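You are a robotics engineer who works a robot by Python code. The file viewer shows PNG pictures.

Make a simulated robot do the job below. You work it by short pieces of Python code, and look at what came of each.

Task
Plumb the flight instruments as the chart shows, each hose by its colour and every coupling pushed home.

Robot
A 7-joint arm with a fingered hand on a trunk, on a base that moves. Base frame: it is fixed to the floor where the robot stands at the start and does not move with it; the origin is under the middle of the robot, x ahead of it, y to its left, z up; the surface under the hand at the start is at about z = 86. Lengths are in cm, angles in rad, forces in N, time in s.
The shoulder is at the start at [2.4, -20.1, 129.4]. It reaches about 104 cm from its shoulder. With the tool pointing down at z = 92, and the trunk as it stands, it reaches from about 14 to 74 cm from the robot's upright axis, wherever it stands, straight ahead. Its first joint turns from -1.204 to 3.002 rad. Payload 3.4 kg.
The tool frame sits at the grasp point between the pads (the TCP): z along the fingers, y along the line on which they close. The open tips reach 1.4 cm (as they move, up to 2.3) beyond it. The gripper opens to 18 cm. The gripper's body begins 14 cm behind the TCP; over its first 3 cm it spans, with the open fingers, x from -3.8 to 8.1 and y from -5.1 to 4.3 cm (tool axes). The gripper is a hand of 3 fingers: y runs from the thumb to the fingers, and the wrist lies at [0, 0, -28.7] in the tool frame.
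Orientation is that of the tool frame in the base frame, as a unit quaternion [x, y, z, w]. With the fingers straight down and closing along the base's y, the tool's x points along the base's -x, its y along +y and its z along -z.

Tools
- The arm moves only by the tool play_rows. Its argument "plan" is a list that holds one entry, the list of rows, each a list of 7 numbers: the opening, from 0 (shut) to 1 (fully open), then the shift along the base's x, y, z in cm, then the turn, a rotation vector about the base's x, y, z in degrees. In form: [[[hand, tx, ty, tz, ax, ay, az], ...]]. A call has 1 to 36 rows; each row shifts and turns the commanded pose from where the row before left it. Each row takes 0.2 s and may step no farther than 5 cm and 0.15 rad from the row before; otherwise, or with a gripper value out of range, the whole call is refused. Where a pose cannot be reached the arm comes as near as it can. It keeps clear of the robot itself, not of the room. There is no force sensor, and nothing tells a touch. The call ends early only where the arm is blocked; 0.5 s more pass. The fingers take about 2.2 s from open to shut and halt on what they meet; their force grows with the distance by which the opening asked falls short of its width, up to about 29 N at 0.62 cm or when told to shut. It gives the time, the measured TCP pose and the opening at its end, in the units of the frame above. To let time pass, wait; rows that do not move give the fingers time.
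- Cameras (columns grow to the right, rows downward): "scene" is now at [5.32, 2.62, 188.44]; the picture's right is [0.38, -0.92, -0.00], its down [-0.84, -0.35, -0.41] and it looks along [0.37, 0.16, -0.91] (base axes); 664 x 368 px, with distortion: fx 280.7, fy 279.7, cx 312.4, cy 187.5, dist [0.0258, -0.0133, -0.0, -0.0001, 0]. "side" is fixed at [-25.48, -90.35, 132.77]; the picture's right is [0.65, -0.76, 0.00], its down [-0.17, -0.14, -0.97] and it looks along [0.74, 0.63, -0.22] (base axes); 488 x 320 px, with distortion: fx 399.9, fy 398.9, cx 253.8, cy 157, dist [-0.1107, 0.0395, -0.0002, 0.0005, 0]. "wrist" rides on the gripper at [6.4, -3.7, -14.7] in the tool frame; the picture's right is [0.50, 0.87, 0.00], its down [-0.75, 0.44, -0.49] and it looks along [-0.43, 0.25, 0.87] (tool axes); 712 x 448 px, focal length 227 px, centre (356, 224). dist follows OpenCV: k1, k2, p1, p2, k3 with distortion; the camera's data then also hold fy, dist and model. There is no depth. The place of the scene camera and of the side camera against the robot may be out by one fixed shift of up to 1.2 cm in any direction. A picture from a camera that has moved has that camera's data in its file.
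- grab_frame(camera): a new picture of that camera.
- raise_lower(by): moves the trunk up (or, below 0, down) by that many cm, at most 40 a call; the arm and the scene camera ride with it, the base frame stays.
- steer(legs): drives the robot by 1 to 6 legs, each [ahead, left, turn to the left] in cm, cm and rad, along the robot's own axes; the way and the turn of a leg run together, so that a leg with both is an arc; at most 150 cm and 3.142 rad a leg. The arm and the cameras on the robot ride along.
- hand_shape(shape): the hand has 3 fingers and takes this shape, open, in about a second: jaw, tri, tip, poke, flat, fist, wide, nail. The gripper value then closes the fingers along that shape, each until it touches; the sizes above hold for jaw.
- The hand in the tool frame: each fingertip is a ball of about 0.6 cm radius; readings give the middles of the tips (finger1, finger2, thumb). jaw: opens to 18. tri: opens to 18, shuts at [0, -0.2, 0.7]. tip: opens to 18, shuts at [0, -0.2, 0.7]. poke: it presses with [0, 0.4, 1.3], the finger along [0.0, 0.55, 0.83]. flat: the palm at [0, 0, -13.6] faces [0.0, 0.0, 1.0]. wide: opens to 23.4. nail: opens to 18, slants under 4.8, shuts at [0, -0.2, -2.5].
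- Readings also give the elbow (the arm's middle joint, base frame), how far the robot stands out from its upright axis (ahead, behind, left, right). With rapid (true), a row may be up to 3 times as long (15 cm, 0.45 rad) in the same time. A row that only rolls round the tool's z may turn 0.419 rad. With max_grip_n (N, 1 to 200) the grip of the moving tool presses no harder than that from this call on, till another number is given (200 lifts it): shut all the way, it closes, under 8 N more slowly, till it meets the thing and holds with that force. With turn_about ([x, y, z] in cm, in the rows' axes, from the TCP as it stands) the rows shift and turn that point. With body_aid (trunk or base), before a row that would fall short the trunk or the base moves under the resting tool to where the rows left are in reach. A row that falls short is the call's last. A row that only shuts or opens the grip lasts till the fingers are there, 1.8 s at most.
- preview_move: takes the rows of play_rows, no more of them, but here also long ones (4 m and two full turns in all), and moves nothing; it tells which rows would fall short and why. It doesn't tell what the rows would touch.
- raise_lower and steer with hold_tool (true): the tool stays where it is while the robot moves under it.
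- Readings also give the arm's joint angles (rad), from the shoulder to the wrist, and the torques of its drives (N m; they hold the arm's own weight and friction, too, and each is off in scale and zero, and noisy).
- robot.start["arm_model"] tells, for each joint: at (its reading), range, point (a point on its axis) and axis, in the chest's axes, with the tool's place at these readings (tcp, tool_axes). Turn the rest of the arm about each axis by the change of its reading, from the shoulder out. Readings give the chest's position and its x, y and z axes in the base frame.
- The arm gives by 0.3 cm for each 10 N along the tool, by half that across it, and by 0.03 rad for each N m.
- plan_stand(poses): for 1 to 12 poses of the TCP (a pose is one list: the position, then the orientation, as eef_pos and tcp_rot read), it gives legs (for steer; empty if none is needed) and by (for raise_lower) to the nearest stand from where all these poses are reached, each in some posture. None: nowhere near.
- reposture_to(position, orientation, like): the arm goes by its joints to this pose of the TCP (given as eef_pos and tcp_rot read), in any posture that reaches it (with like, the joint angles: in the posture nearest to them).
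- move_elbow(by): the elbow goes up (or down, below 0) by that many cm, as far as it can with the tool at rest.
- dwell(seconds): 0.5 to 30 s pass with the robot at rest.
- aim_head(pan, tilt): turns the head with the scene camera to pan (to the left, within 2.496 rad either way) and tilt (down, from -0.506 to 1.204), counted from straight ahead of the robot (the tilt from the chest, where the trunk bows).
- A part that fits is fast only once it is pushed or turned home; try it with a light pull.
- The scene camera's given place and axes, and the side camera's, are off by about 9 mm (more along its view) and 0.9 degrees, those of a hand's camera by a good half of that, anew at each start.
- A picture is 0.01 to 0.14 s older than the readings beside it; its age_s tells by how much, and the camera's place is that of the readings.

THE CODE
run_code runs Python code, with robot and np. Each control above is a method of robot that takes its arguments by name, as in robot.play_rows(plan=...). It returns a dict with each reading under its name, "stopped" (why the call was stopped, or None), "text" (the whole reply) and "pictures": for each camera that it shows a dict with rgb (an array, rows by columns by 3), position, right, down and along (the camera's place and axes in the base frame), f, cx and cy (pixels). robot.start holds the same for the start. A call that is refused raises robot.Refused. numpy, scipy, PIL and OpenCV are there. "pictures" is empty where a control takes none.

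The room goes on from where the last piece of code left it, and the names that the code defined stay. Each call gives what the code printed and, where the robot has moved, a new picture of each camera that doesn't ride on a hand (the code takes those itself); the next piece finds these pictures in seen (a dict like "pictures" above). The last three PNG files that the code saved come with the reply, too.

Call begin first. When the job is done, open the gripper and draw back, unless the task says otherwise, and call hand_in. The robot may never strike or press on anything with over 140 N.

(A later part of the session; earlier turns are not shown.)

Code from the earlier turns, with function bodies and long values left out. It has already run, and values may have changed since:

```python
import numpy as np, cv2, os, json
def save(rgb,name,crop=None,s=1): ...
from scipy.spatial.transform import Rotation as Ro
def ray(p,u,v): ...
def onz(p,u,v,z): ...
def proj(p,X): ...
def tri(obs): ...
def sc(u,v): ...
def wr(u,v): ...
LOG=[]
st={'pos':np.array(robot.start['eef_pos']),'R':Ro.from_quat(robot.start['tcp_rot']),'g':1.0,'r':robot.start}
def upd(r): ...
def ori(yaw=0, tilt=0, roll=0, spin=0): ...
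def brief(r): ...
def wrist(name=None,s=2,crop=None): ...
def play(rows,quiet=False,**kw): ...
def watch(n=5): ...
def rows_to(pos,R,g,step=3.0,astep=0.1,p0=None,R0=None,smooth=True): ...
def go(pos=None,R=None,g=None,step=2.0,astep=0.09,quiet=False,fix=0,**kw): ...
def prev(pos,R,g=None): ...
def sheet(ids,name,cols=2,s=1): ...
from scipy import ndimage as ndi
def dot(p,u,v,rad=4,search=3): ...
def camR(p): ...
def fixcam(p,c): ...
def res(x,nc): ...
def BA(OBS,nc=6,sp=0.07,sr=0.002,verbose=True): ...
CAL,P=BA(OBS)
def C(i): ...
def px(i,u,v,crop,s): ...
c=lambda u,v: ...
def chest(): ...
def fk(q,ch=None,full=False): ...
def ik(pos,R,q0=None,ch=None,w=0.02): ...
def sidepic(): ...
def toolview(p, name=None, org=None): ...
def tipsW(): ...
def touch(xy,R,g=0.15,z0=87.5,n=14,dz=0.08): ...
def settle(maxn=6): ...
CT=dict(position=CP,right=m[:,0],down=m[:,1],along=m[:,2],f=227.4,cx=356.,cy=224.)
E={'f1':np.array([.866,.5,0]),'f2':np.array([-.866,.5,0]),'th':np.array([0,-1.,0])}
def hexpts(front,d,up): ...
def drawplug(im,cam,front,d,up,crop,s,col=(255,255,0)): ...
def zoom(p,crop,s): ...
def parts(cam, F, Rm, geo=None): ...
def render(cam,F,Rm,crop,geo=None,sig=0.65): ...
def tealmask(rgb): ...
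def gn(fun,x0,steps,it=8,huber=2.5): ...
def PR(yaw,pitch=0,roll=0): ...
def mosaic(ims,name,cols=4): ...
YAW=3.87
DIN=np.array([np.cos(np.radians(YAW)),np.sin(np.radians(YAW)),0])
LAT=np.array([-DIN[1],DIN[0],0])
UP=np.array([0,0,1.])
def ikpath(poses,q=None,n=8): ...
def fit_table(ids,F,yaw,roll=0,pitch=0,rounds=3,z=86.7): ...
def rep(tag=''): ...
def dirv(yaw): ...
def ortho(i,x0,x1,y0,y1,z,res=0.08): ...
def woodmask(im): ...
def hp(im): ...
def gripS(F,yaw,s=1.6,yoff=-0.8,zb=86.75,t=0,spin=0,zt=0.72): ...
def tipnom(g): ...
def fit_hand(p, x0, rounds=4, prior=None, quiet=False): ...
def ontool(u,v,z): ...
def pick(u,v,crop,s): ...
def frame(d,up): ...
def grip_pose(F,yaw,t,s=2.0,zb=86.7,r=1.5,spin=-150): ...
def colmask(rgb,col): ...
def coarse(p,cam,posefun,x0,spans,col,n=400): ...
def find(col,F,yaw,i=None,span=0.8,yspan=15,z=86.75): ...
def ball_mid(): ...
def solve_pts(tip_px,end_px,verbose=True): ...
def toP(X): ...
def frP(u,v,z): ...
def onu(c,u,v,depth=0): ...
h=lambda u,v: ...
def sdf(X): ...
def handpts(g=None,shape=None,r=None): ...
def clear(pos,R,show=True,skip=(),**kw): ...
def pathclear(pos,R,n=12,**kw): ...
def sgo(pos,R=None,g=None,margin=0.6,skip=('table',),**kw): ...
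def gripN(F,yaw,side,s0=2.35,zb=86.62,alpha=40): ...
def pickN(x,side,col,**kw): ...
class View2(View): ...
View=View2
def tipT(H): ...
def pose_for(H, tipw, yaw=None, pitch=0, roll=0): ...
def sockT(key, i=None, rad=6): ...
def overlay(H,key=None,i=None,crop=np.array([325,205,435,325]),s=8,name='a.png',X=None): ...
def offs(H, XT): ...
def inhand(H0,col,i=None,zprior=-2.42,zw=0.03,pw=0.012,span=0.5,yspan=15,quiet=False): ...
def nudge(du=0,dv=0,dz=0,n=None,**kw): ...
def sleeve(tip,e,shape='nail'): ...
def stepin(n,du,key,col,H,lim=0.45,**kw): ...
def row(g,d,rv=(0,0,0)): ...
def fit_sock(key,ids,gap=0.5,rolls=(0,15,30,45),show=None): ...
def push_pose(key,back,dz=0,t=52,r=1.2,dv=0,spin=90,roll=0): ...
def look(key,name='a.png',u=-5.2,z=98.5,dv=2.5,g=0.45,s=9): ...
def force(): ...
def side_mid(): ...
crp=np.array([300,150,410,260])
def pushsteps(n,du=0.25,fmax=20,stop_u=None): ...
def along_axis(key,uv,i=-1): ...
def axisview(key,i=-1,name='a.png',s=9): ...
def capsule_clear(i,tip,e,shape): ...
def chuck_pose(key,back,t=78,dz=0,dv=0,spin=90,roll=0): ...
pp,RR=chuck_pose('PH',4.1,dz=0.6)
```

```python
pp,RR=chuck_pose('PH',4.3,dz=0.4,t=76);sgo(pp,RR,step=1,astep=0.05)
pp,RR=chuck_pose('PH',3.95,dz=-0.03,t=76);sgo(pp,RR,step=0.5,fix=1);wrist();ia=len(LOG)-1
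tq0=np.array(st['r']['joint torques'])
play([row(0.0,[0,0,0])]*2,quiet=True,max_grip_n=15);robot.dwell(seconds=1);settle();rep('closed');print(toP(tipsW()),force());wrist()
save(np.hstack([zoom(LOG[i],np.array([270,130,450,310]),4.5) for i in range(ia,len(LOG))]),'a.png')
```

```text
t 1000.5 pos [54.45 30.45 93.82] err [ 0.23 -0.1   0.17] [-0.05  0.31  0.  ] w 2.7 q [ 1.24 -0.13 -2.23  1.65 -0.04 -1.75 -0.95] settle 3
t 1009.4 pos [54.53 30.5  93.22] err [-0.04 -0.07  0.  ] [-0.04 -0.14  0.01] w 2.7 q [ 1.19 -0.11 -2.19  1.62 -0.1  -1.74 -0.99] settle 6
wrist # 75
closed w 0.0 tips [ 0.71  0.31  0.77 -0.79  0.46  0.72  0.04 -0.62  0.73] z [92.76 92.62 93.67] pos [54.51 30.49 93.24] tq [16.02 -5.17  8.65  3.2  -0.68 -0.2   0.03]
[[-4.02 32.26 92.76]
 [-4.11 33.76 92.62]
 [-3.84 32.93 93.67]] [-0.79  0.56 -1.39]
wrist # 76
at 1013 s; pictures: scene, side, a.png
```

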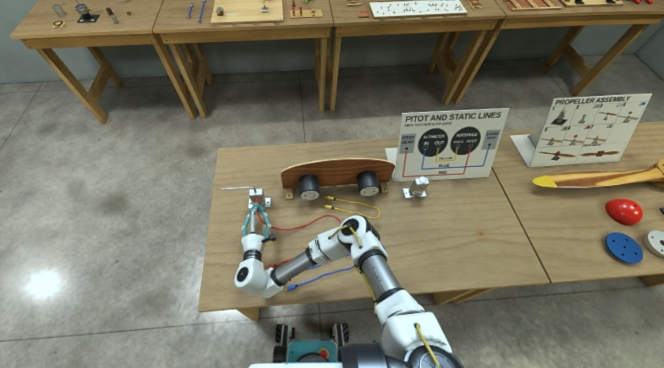

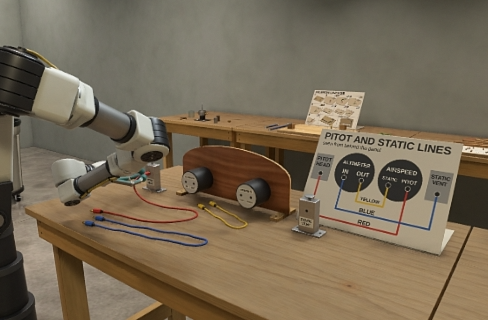

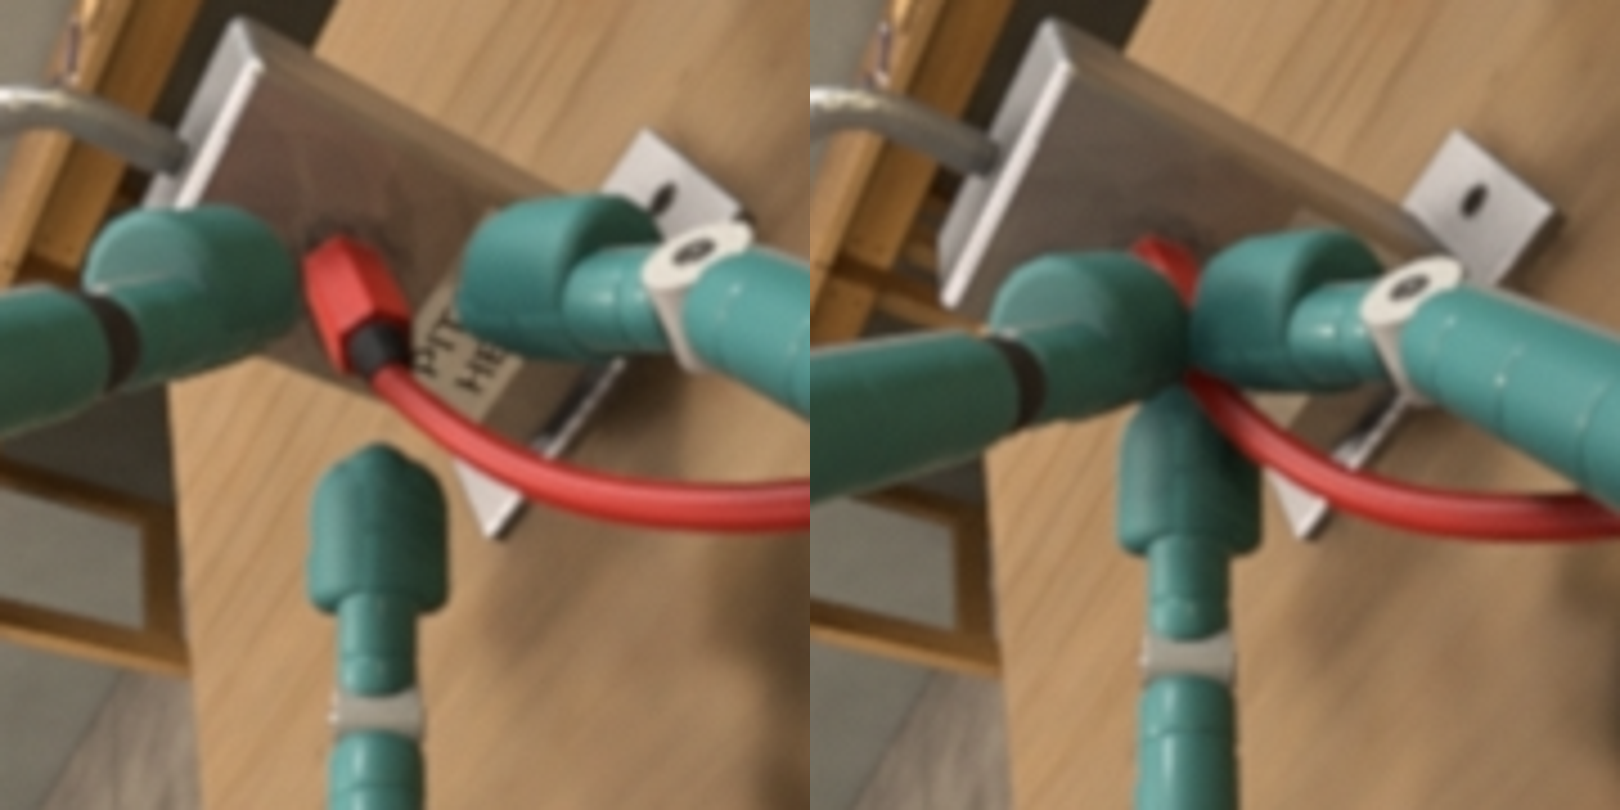

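```python
def pushsteps(n,du=0.25,fmax=30,ustop=-2.75):
    ims=[]
    for k in range(n):
        nudge(du);p=wrist();F=force();m=toP(tipsW().mean(0))
        print(k,'mid',m,'F',F,'w',st['r']['grip_width'],np.array(st['r']['fingertips']).ravel());ims.append(zoom(p,crp,3.6))
        if np.linalg.norm(F)>fmax or m[0]>ustop or np.hypot(F[1],F[2])>9: break
    mosaic(ims,'a.png',5)
pushsteps(10,fmax=28)
```

```text
wrist # 77
0 mid [-4.04 32.93 93.1 ] F [ 5.07  0.56 -0.62] w 0.01 [ 0.67  0.32  0.69 -0.58  0.49  0.76  0.04 -0.62  0.73]
wrist # 78
1 mid [-3.81 33.01 93.15] F [ 8.21  0.69 -1.79] w 0.03 [ 0.67  0.32  0.69 -0.58  0.49  0.76  0.02 -0.56  0.78]
wrist # 79
2 mid [-3.88 32.96 93.05] F [ 9.76  0.92 -1.08] w 0.11 [ 0.72  0.19  0.66 -0.7   0.64  0.7   0.02 -0.56  0.78]
wrist # 80
3 mid [-3.6  33.08 93.15] F [13.96  1.2  -2.96] w 0.15 [ 0.71 -0.03  0.7  -0.75  0.67  0.7   0.02 -0.56  0.78]
wrist # 81
4 mid [-3.65 33.15 93.19] F [18.27  2.48 -3.19] w 0.15 [ 0.71 -0.03  0.7  -0.75  0.67  0.7  -0.02 -0.39  0.66]
wrist # 82
5 mid [-3.27 33.06 93.07] F [15.37  2.28 -2.69] w 0.15 [ 0.71 -0.03  0.7  -0.75  0.67  0.7  -0.02 -0.39  0.66]
wrist # 83
6 mid [-3.25 33.08 93.09] F [19.1   4.27 -2.68] w 0.15 [ 0.71 -0.03  0.7  -0.75  0.67  0.7  -0.02 -0.39  0.66]
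wrist # 84
7 mid [-3.23 33.1  93.1 ] F [24.02  5.38 -4.28] w 0.18 [ 0.71 -0.03  0.7  -0.75  0.67  0.7  -0.02 -0.39  0.66]
wrist # 85
8 mid [-3.32 33.04 93.27] F [27.63  5.37 -4.32] w 0.21 [ 0.71 -0.03  0.7  -0.75  0.67  0.7   0.01 -0.36  0.6 ]
at 1037 s; pictures: scene, side, a.png
```

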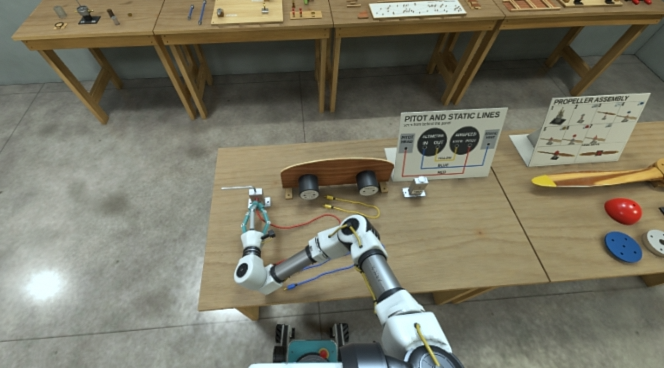

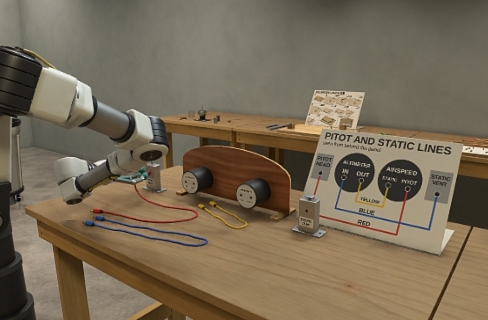

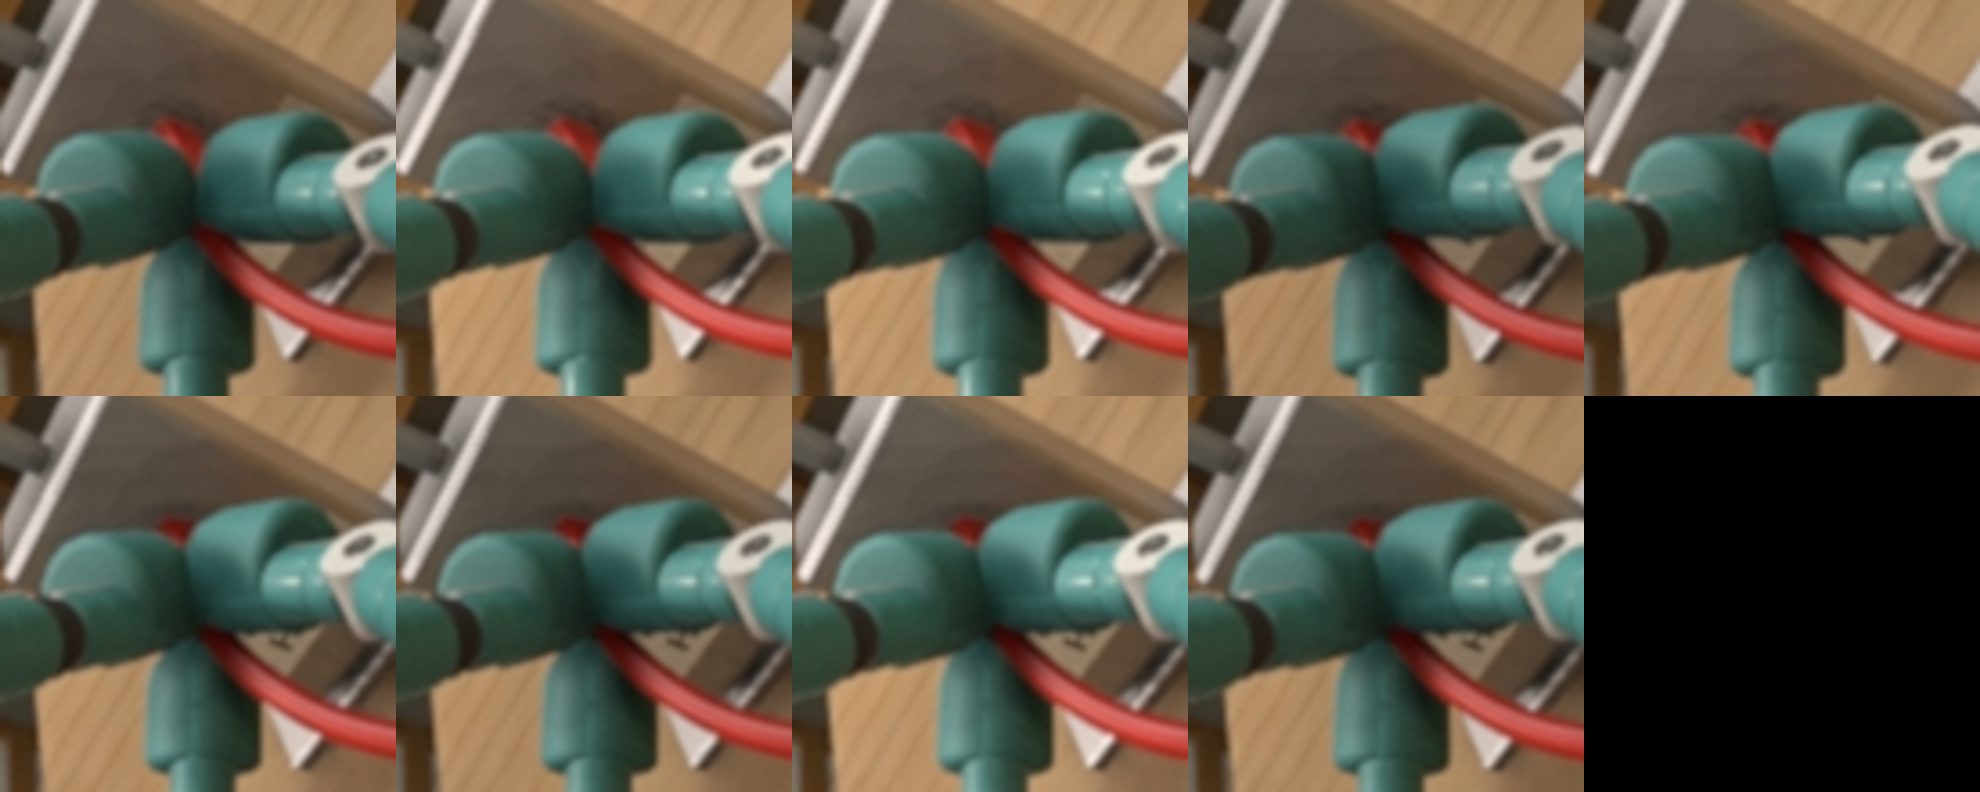

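```python
def release(unload):
    n=int(np.ceil(unload/0.25));play([row(0,-unload/n*DIN)]*n,quiet=True);settle();print('F',force(),toP(tipsW().mean(0)))
    play([row(0.2,[0,0,0])]*2,quiet=True)
    play([row(0.2,-0.2*DIN+0.3*UP)]*2+[row(0.2,-0.4*DIN+0.7*UP)]*6,quiet=True);settle()
release(1.4)
sgo(frP(-9,33,101),ori(YAW,35,0,90),g=0.2)
look('PH',u=-6.0,z=101,dv=2.0,g=0.3)
```

```text
F [ 1.47 -4.73 -2.52] [-3.51 33.18 93.5 ]
t 1052.5 pos [ 50.38  30.42 100.89] err [ 0.16  0.19 -0.11] [ 0.09  0.   -0.1 ] w 3.54 q [ 1.29 -0.03 -1.58  1.9   0.68 -1.8  -1.4 ] settle 2
t 1059.5 pos [ 53.21  32.36 101.26] err [ 0.14 -0.11  0.26] [-0.07 -0.25 -0.22] w 5.27 q [ 1.43 -0.18 -1.37  1.27  1.34 -1.74 -1.79] settle 5
wrist # 86
camera at [ -2.69  29.09 114.79]
at 1059 s; pictures: scene, side, a.png
```

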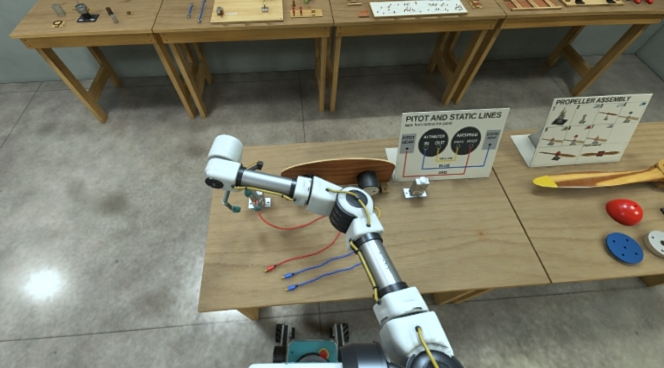

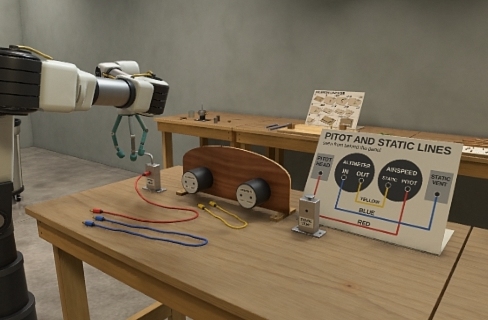

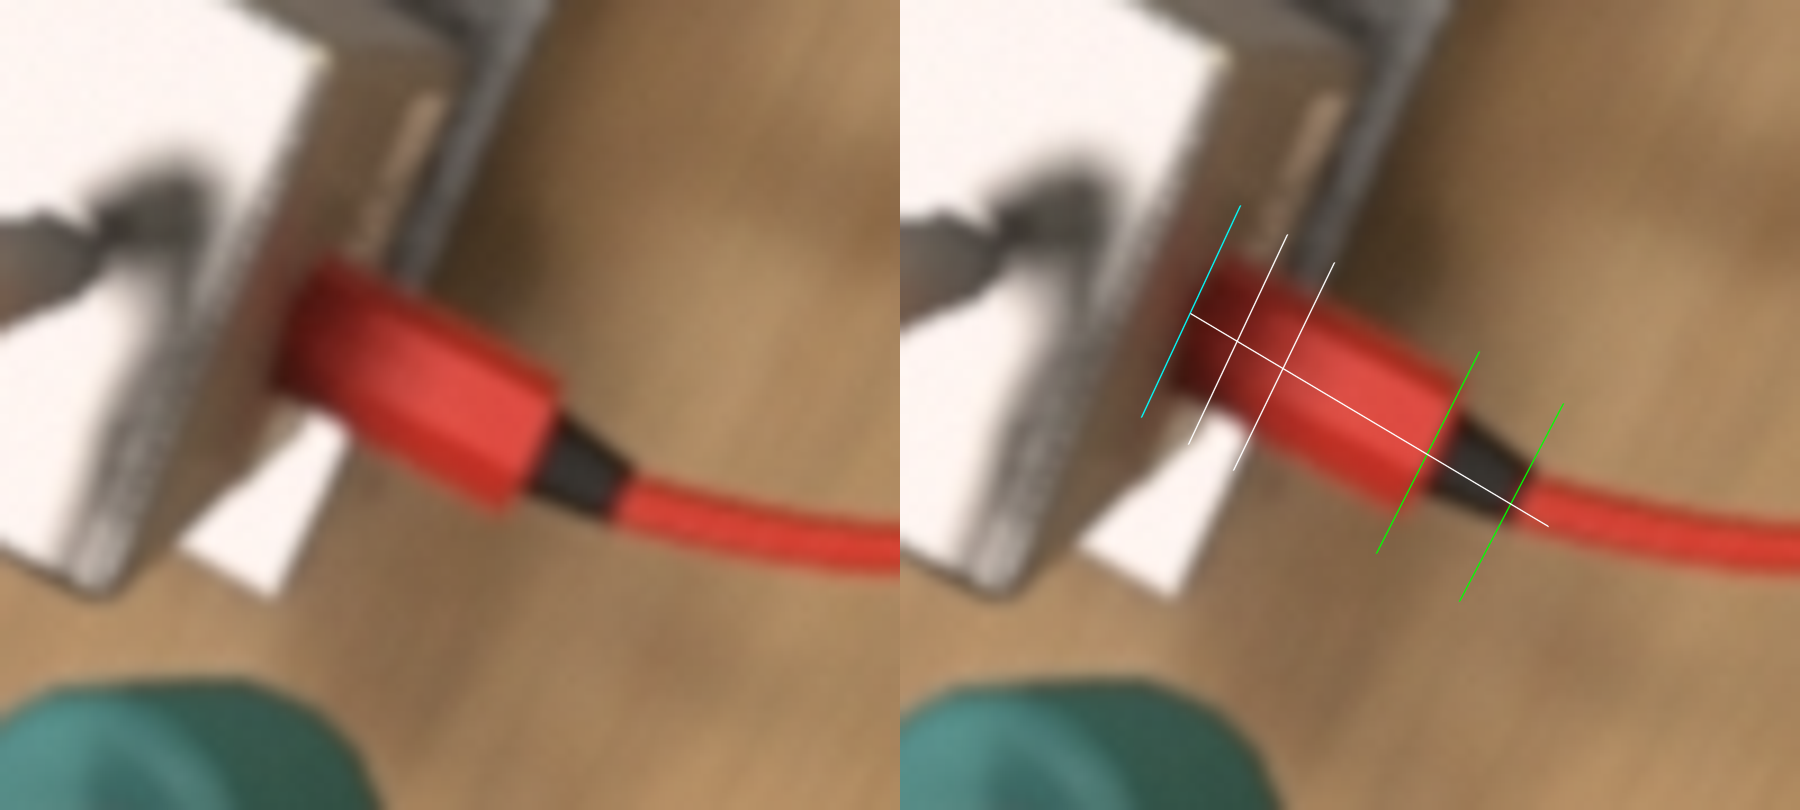

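```python
def topmap(ids,name='a.png',box=(22,72,-45,45),z=86.4,res=0.06):
    acc=None
    for i in ids:
        im=ortho(i,*box,z,res=res);m=ndi.binary_dilation(fingermask(i),iterations=4)
        c=C(i);xs=np.arange(box[0],box[1],res);ys=np.arange(box[2],box[3],res);X,Y=np.meshgrid(xs,ys)
        uv=proj(c,np.c_[X.ravel(),Y.ravel(),np.full(X.size,z)]).astype(np.float32)
        ok=(cv2.remap((~m).astype(np.uint8),uv[0].reshape(X.shape),uv[1].reshape(X.shape),cv2.INTER_NEAREST,borderValue=0)>0)&(im.sum(2)>0)
        d=np.hypot(X-c['position'][0],Y-c['position'][1]);d[~ok]=1e9
        if acc is None: acc,best=im.copy(),d;acc[~ok]=0
        else: k=d<best;acc[k]=im[k];best=np.minimum(best,d)
    im=np.ascontiguousarray(acc.transpose(1,0,2)[::-1,::-1])
    for x in range(30,int(box[1]),10):
        r=int((box[1]-x)/res);cv2.line(im,(0,r),(im.shape[1],r),(255,255,255),1);cv2.putText(im,f'x{x}',(3,r-3),0,.6,(255,255,255),2)
    for y in range(-60,60,10):
        if box[2]<y<box[3]: c_=int((box[3]-y)/res);cv2.line(im,(c_,0),(c_,im.shape[0]),(255,255,255),1);cv2.putText(im,f'y{y}',(c_+3,18),0,.6,(255,255,255),2)
    save(im,name)
def fingermask(i):
    rgb=LOG[i]['rgb'];m=ndi.binary_opening(tealmask(rgb),iterations=2)
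    m[180:,:150]=True;m[180:,530:680]=True;m[280:,330:376]=True
    return m
sgo(frP(-14,22,106),ori(YAW,0,0,60),g=0.8,astep=0.12);wrist();ia=len(LOG)-1
sgo(frP(-16,0,106),ori(YAW,0,0,60),g=0.8);wrist()
sgo(frP(-16,-18,106),ori(YAW,0,0,0),g=0.8);wrist()
topmap(range(ia,len(LOG)))
```

```text
Traceback (most recent call last):
  File "code71", line 22, in <module>
    sgo(frP(-14,22,106),ori(YAW,0,0,60),g=0.8,astep=0.12);wrist();ia=len(LOG)-1
    ~~~^^^^^^^^^^^^^^^^^^^^^^^^^^^^^^^^^^^^^^^^^^^^^^^^^^
  File "code49", line 40, in sgo
    if c[0]<margin: raise RuntimeError(f'too close {c}')
                    ^^^^^^^^^^^^^^^^^^^^^^^^^^^^^^^^^^^^
RuntimeError: too close (-0.82, 'tube', 'th0')
at 1059 s; pictures: none, as the robot has not moved
```

```python
sgo(frP(-14,22,106),ori(YAW,0,0,60),g=0.3,astep=0.12);sgo(st['pos'],g=0.8);wrist();ia=len(LOG)-1
sgo(frP(-16,0,106),ori(YAW,0,0,60),g=0.8);wrist()
sgo(frP(-16,-18,106),ori(YAW,0,0,0),g=0.8);wrist()
topmap(range(ia,len(LOG)))
```

```text
t 1066.9 pos [ 45.72  19.05 105.86] err [-0.25  0.13 -0.14] [0.26 0.02 0.14] w 5.27 q [ 1.58  0.24 -1.42  1.9   1.61 -1.71 -1.03] settle 5
t 1069.4 pos [ 45.72  19.05 105.86] err [0. 0. 0.] [0. 0. 0.] w 14.39 q [ 1.58  0.24 -1.42  1.9   1.61 -1.71 -1.03] settle 1
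wrist # 87
t 1075.0 pos [ 45.66  -3.2  106.16] err [ 0.2  -0.03  0.16] [-0.16  0.04  0.14] w 14.39 q [ 1.52  0.78 -1.36  2.19  1.63 -1.74 -1.28] settle 1
wrist # 88
t 1081.2 pos [ 46.5  -21.28 105.97] err [-0.17 -0.15 -0.03] [-0.    0.11  0.03] w 14.39 q [ 1.49  1.15 -1.32  2.15  1.62 -1.73 -0.64] settle 2
wrist # 89
at 1081 s; pictures: scene, side, a.png
```

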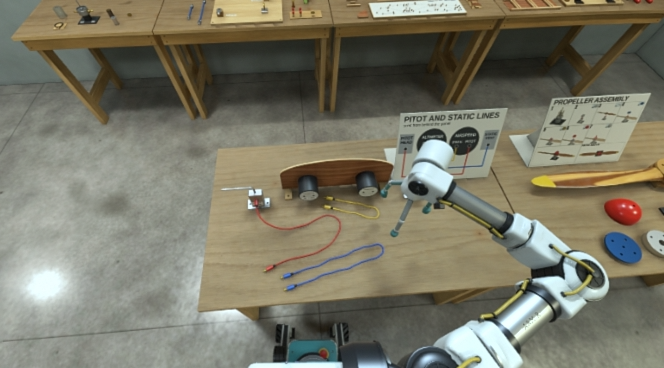

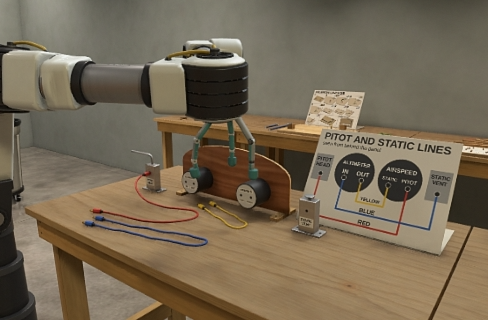

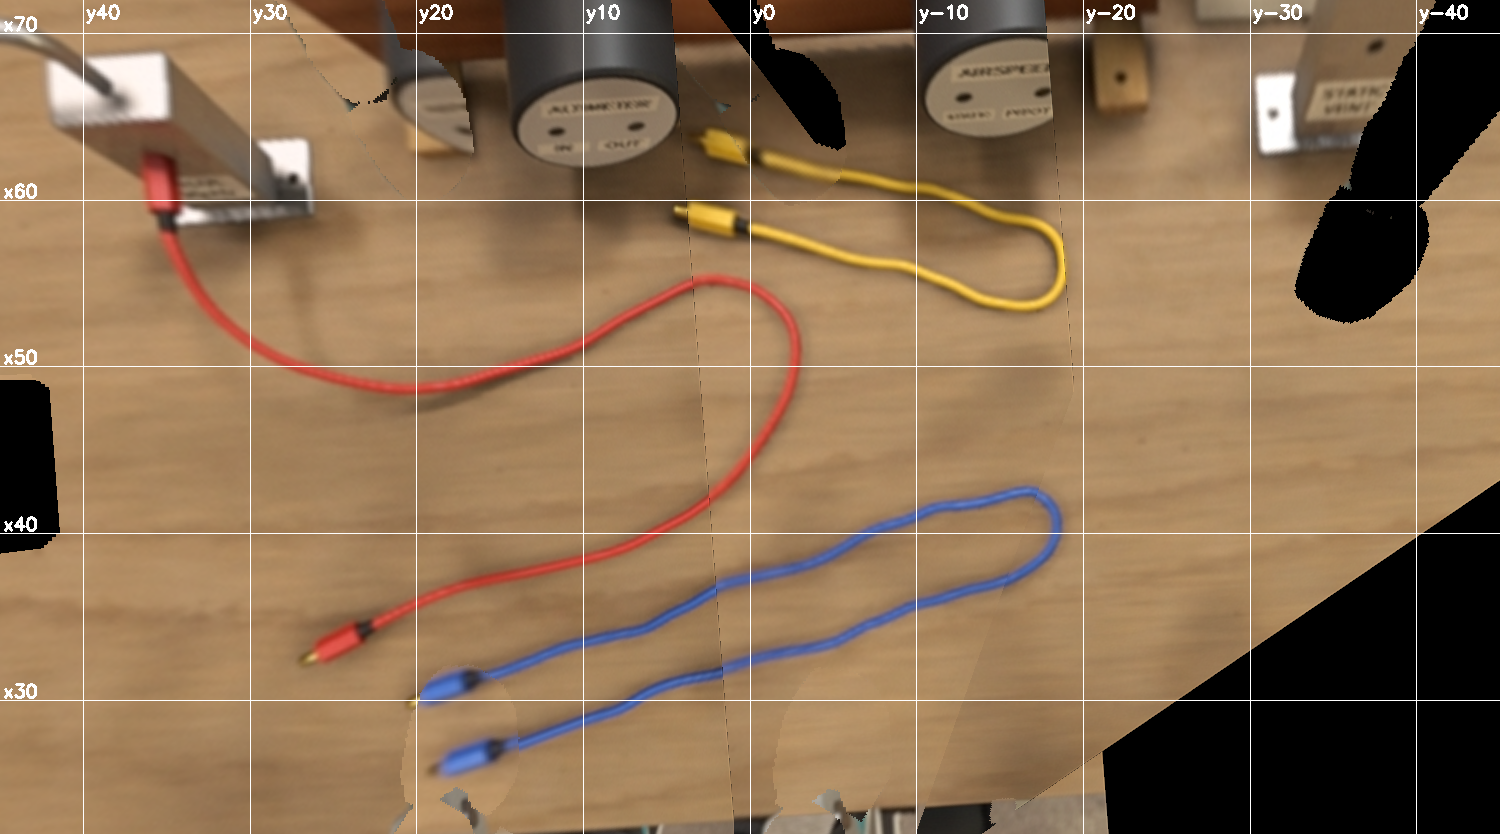

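```python
Rk=ori(YAW,0,0,30)
sgo([52,-18,102],Rk,g=0.0,max_grip_n=3)
sgo([56.2,-16.4,92],Rk,g=0.0)
wrist();ia=len(LOG)-1
sgo([56.2,-16.4,87.6],Rk,g=0.0,step=1.0);rep()
wrist()
sgo([54.5,-22,87.55],Rk,g=0.0,step=1.0);wrist()
save(np.hstack([zoom(LOG[i],np.array([200,60,500,360]),2) for i in range(ia,len(LOG))]),'a.png')
```

```text
t 1086.7 pos [ 51.97 -17.78 102.03] err [-0.03  0.22  0.03] [ 0.11  0.03 -0.04] w 0.0 q [ 1.43  0.99 -1.36  1.99  1.52 -1.68 -1.18] settle 3
t 1090.3 pos [ 56.26 -16.43  91.95] err [ 0.06 -0.03 -0.05] [ 0.08  0.14 -0.04] w 0.0 q [ 1.29  0.87 -1.43  1.8   1.36 -1.53 -1.25] settle 1
wrist # 90
t 1095.9 pos [ 56.24 -16.6   87.61] err [ 0.04 -0.2   0.01] [ 0.1  -0.33 -0.15] w 0.0 q [ 1.22  0.86 -1.46  1.76  1.3  -1.46 -1.25] settle 4
 w 0.0 tips [ 0.47  0.4   0.77 -0.52  0.39  0.74  0.01 -0.45  0.66] z [86.84 86.87 86.95] pos [ 56.24 -16.6   87.61] tq [20.64  2.13 10.32  2.26 -0.81 -0.11  0.06]
wrist # 91
t 1099.4 pos [ 54.52 -21.79  87.57] err [0.02 0.21 0.02] [-0.21  0.3   0.32] w 0.0 q [ 1.24  0.97 -1.48  1.8   1.33 -1.44 -1.33] settle 1
wrist # 92
at 1099 s; pictures: scene, side, a.png
```

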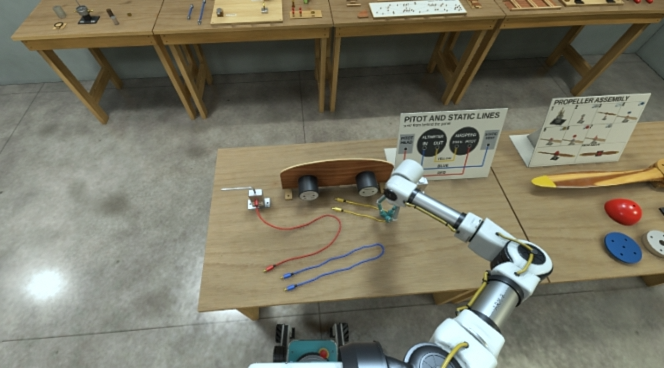

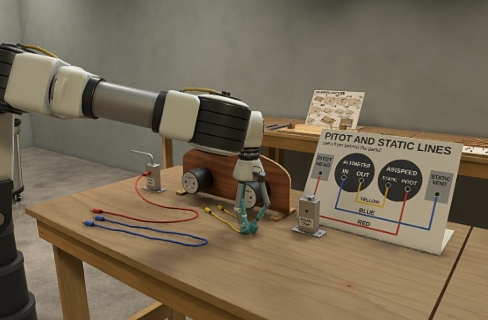

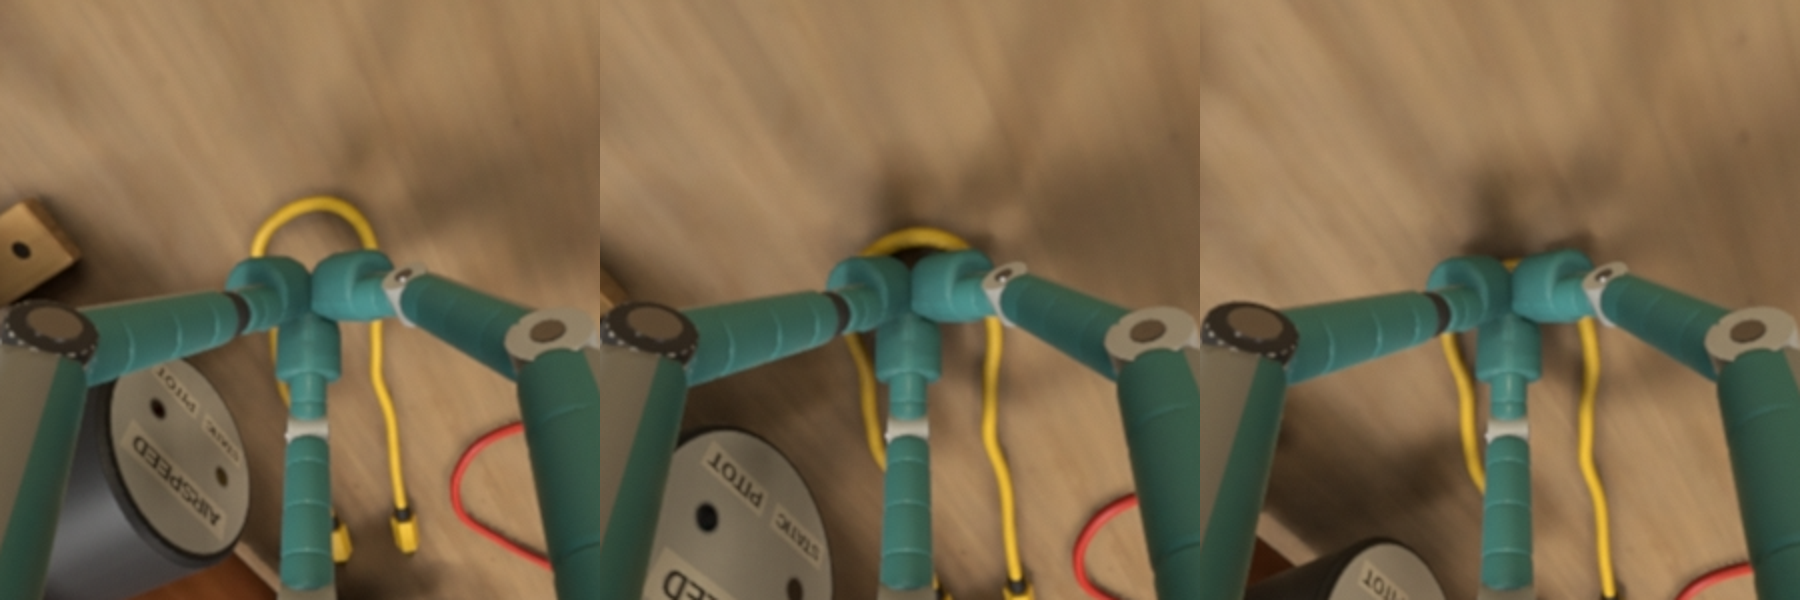

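```python
sgo([47,-30,87.55],Rk,g=0.0,step=1.2)
sgo([37,-40,87.55],Rk,g=0.0,step=1.2)
play([row(0,[0.25,0.25,0.1])]*3+[row(0,[0,0,0.8])]*6,quiet=True)
sgo([44,-28,102],ori(YAW,0,0,30),g=0.0);sgo(st['pos'],g=0.8);wrist();ia=len(LOG)-1
sgo([46,-18,102],ori(YAW,0,0,-40),g=0.8,astep=0.12);wrist()
topmap(range(ia,len(LOG)),box=(25,70,-55,5),res=0.05)
```

```text
t 1103.9 pos [ 47.04 -30.16  87.53] err [ 0.04 -0.16 -0.02] [-0.37 -0.35 -0.15] w 0.0 q [ 1.17  1.24 -1.46  1.99  1.32 -1.37 -1.4 ] settle 1
t 1110.7 pos [ 36.89 -39.9   87.61] err [-0.11  0.1   0.06] [ 0.33  0.1  -0.26] w 0.0 q [ 1.08  1.57 -1.46  2.1   1.36 -1.24 -1.59] settle 3
t 1118.8 pos [ 43.9  -27.68 102.13] err [-0.1   0.32  0.13] [0.33 0.1  0.32] w 0.0 q [ 1.32  1.32 -1.26  2.17  1.55 -1.66 -1.32] settle 3
t 1120.9 pos [ 43.9  -27.68 102.13] err [0. 0. 0.] [0. 0. 0.] w 14.35 q [ 1.32  1.32 -1.26  2.17  1.55 -1.66 -1.32] settle 1
wrist # 93
t 1125.9 pos [ 46.15 -18.16 101.96] err [ 0.15 -0.16 -0.04] [-0.15  0.29 -0.23] w 14.35 q [ 1.38  1.1  -1.31  2.19  1.54 -1.7   0.13] settle 1
wrist # 94
at 1126 s; pictures: scene, side, a.png
```

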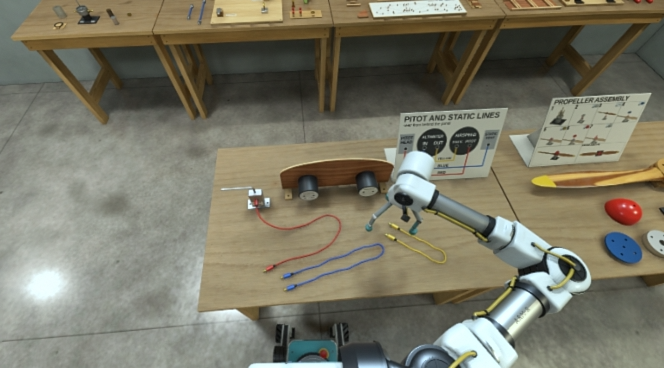

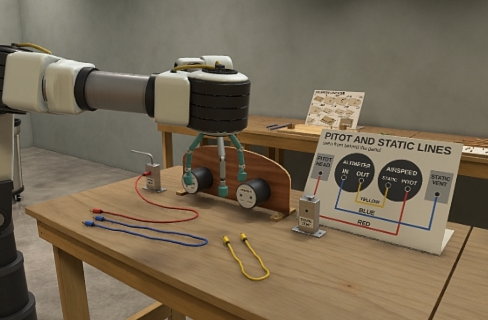

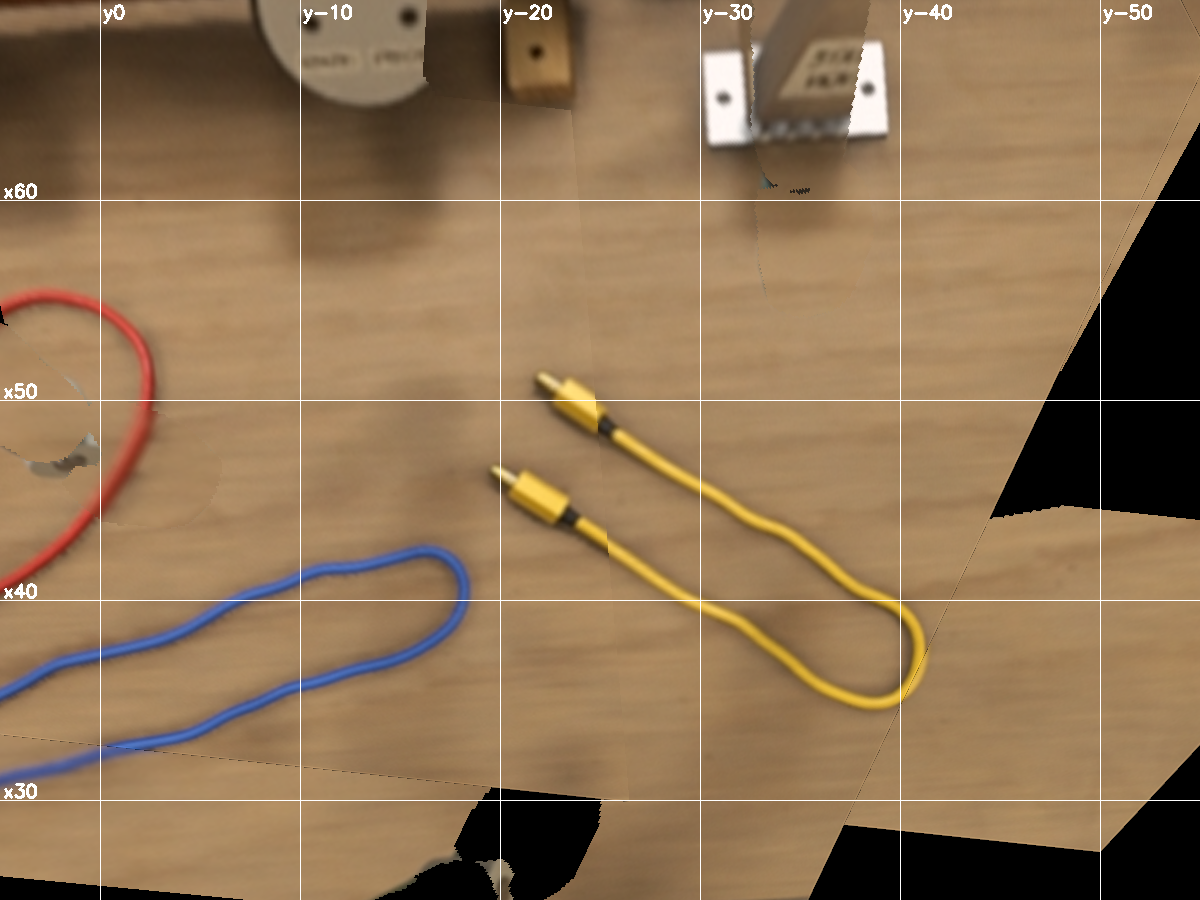

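```python
def hover(col,F,yaw,side,span=1.2):
    gp,gR=gripN(np.r_[F[:2],86.75],yaw,side)
    sgo(gp+[0,0,2.2],gR,g=0.18,astep=0.12)
    wrist();x,im=find(col,F,yaw,span=span);mosaic(im,'b.png',1);return x
sgo([48,-24,100],ori(58,0,0,10),g=0.5,astep=0.12)
upd(robot.hand_shape(shape='nail'));play([row(0.18,[0,0,0])]*2,quiet=True,max_grip_n=20);settle()
x=hover('y',[50.6,-23.0],58,+1)
save(LOG[-1]['rgb'],'a.png',(200,100,520,350),3)
```

```text
t 1132.4 pos [ 47.9  -23.88  99.86] err [-0.1   0.12 -0.14] [ 0.22 -0.13 -0.02] w 8.95 q [ 1.35  1.17 -1.33  2.09  1.5  -1.63 -1.86] settle 1
t 1141.3 pos [ 49.18 -25.01  86.44] err [ 0.04 -0.15  0.1 ] [-0.16  0.03 -0.17] w 3.25 q [ 1.16  1.11 -1.45  1.95  1.29 -1.4  -1.91] settle 2
wrist # 95
[ 50.37 -23.15  86.79  54.48   0.99   1.87] rms 13.26053592898677
at 1141 s; pictures: scene, side, b.png, a.png
```

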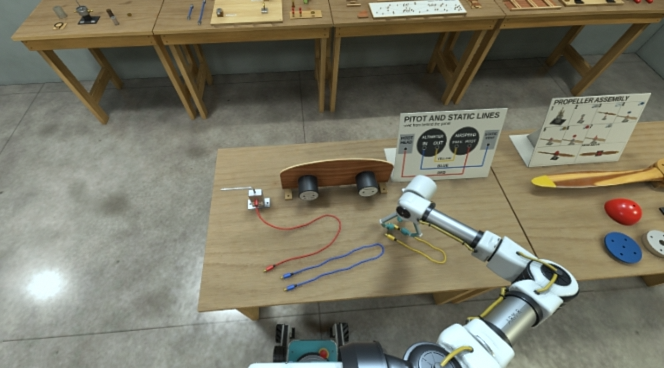

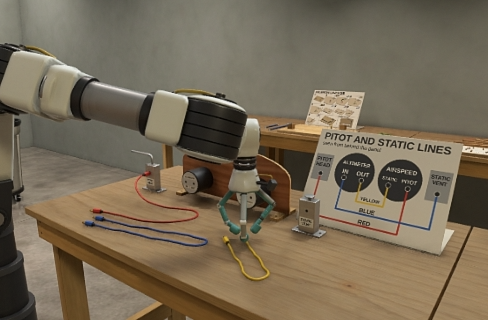

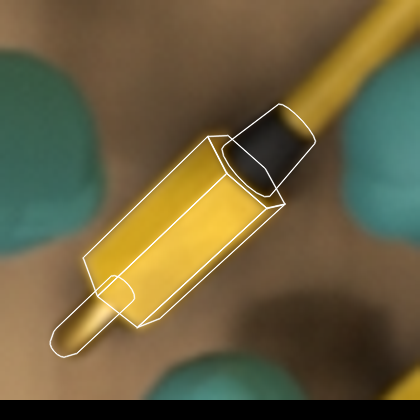

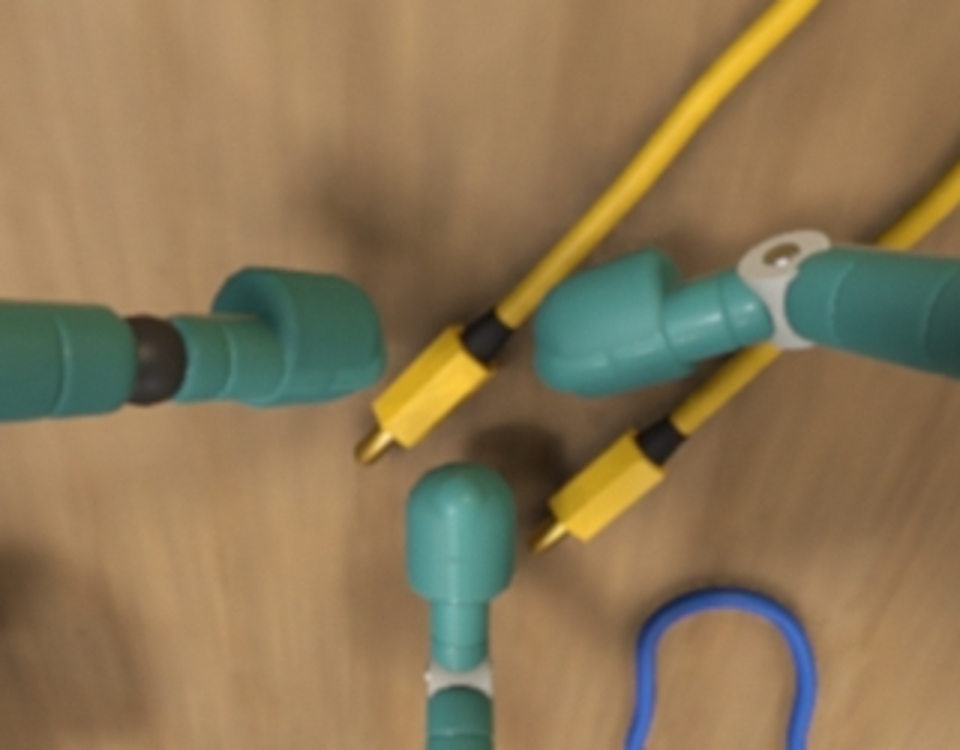

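```python
x[:2]=[50.38,-23.1];x[3]=56
H0=pickN(x,+1,'y',s0=2.3);print(H0[0])
Hh,im=inhand(H0,'y');mosaic([im],'b.png',1)
for ro in(-20,-35):
    pp,RR=pose_for(Hh,P['AS']+(1.5-0.6)*DIN,roll=ro);clear(pp,RR,r=1.3);ikpath([('p',pp,RR)])
```

```text
down w 3.22 tips [ 2.02  1.08 -2.48 -1.94  1.1  -2.4   0.   -2.11 -2.48] z [86.64 86.56 86.67] pos [ 48.81 -24.75  84.17] tq [14.2   4.57  9.    2.2  -0.78  0.06  0.03]
wrist # 96
shut w 1.71 tips [ 1.08  0.68 -2.61 -1.07  0.78 -2.57  0.05 -1.54 -2.59] z [86.7  86.66 86.68] pos [ 48.79 -24.76  84.09] tq [13.73  4.6   9.43  2.49 -0.41 -0.29  0.02]
wrist # 97
lift w 1.65 tips [ 0.88  0.63 -2.56 -1.07  0.78 -2.57 -0.01 -1.49 -2.53] z [89.5  89.51 89.48] pos [ 48.82 -24.9   86.94] tq [15.54  4.17 11.11  2.43 -0.86 -0.05 -0.02]
wrist # 98
[-2.15 -0.78 -2.62]
F [-2.32 -0.6  -2.51] d [-0.99 -0.11 -0.03] up [ 0.05 -0.15 -0.99] tip [-3.69 -0.75 -2.56] rms 13.0
tips in plug frame [-3.31  0.88  0.01 -1.39  1.23 -0.09 -2.19 -1.12  0.26]
clear [(0.05, 'air', 'f20'), (2.42, 'panel', 'f22'), (5.97, 'table', 'f20'), (10.69, 'alt', 'f22')]
p [ 1.27  0.55 -1.49  1.61  1.13 -1.81 -0.71] err 0.0 elbow [ 33.29 -29.01 119.72] wrist [ 59.31  -3.05 117.62]
clear [(0.1, 'air', 'f20'), (2.42, 'panel', 'f22'), (5.71, 'table', 'f20'), (9.0, 'alt', 'palm')]
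p [ 1.28  0.43 -1.6   1.53  1.02 -1.96 -0.65] err 0.0 elbow [ 35.07 -24.65 119.06] wrist [ 58.9    2.98 114.38]
at 1161 s; pictures: scene, side, a.png, b.png
```

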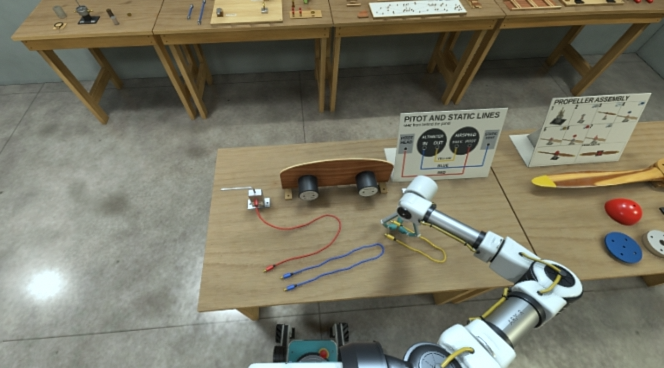

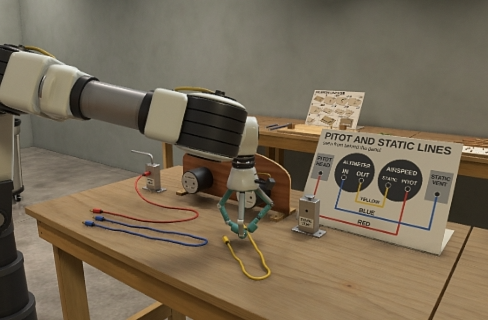

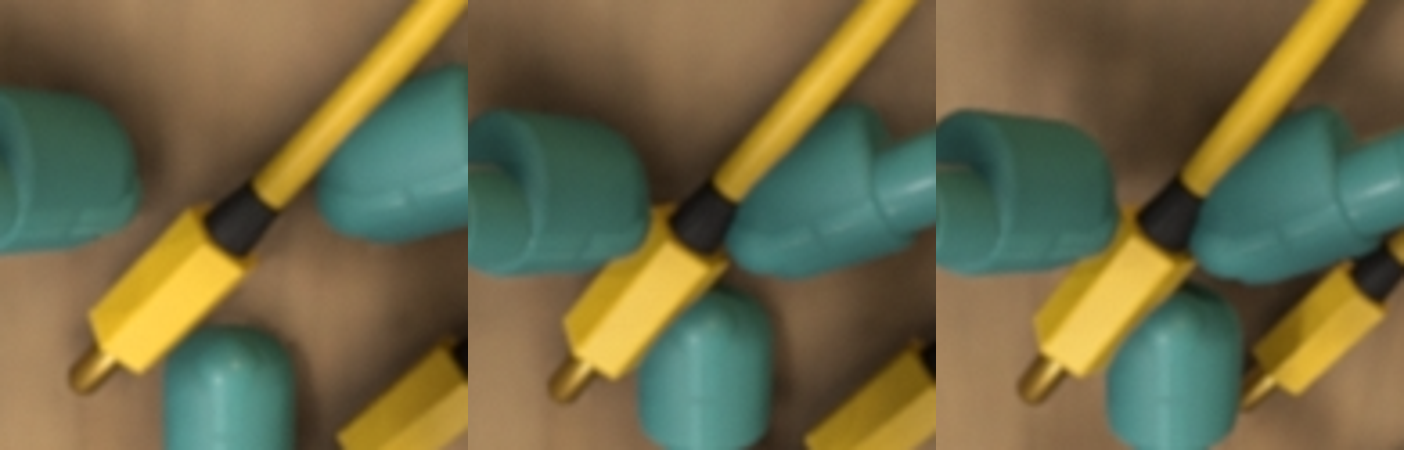

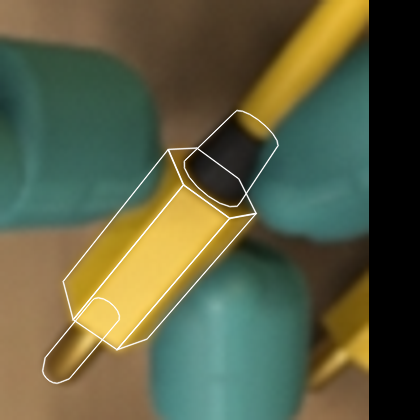

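```python
def inhand(H0,col,i=None,zfix=-2.42,span=0.5,yspan=15,quiet=False):
    i=len(LOG)-1 if i is None else i;F,Rm=H0
    c0=F-1.3*Rm[:,0];y0=np.arctan2(Rm[1,0],Rm[0,0])
    def pf(x):
        a=y0+np.radians(x[2]);R2=frame(np.array([np.cos(a),np.sin(a),0]),np.array([0,0,-1.]))
        if len(x)>3: R2=R2@Ro.from_euler('x',x[3],degrees=True).as_matrix()
        return np.array([c0[0]+x[0],c0[1]+x[1],zfix])+1.3*R2[:,0],R2
    x=np.r_[coarse(LOG[i],CT,pf,[0,0,0],[span,span,yspan],col) if span>0 else np.zeros(3),0]
    for k in range(3):
        v=View(LOG[i],CT,*pf(x));x,r,sd=gn(lambda x:v.res(*pf(x)),x,[.04,.04,1.5,4])
    Hn=pf(x)
    if not quiet: print('F',Hn[0],'d',Hn[1][:,0],'roll',round(x[3],1),'tip',tipT(Hn),'tips in plug frame',((np.array(st['r']['fingertips'])-Hn[0])@Hn[1]).ravel())
    return Hn,v.show(*Hn)
def cropfor(H):
    uv=proj(CT,H[0]-0.3*H[1][:,0]);return np.array([uv[0]-55,uv[1]-60,uv[0]+55,uv[1]+60]).astype(int)
def aim(key,col,H,span=0.25):
    wrist();H,im=inhand(H,col,span=span,yspan=5);XT=sockT(key);o=offs(H,XT);overlay(H,key,crop=cropfor(H));return H,o
Hh,im=inhand(H0,'y')
sgo(st['pos']+[0,0,3.5],step=1.2,quiet=True)
pp,RR=pose_for(Hh,P['AS']-6*DIN,roll=-22);sgo(pp,RR,step=1.2,astep=0.06);rep()
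wrist();Hh,im=inhand(Hh,'y');mosaic([im],'b.png',1)
pp,RR=pose_for(Hh,P['AS']-1.1*DIN,roll=-22);sgo(pp,RR,step=0.8,astep=0.05)
Hh,o=aim('AS','y',Hh)
```

```text
F [-2.33 -0.58 -2.42] d [-0.99 -0.11  0.  ] roll 8.3 tip [-3.82 -0.74 -2.42] tips in plug frame [-3.32  0.88  0.01 -1.4   1.23 -0.03 -2.21 -1.12  0.27]
t 1171.6 pos [ 52.34 -13.4   90.75] err [0.05 0.04 0.07] [ 0.17  0.35 -0.3 ] w 1.53 q [ 1.34  0.69 -1.63  1.92  1.18 -1.79 -0.49] settle 1
 w 1.53 tips [ 0.88  0.63 -2.56 -0.88  0.75 -2.55  0.03 -1.51 -2.53] z [92.93 92.8  93.66] pos [ 52.34 -13.4   90.75] tq [20.17  0.11 10.33  2.1  -0.9  -0.43  0.03]
wrist # 99
F [-2.15 -0.45 -2.42] d [-1.   -0.03  0.  ] roll 12.8 tip [-3.65 -0.49 -2.42] tips in plug frame [-3.06  0.99 -0.08 -1.3   1.16 -0.13 -2.14 -1.08  0.36]
t 1177.8 pos [ 57.42 -13.13  90.69] err [ 0.03 -0.08  0.03] [-0.03 -0.1   0.37] w 1.48 q [ 1.35  0.6  -1.62  1.74  1.16 -1.77 -0.53] settle 4
wrist # 100
F [-2.09 -0.49 -2.42] d [-1.   -0.02  0.  ] roll 10.1 tip [-3.59 -0.53 -2.42] tips in plug frame [-2.99  1.06 -0.05 -1.17  1.15  0.01 -2.09 -1.03  0.3 ]
dot pred [309.42 284.93] seen [310.11 285.22   0.75]
hole-tip (u,v,z) [ 1.25  0.02 -0.04] plug dir (v,z) deg [ 0.66 -0.02]
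at 1178 s; pictures: scene, side, b.png, a.png
```

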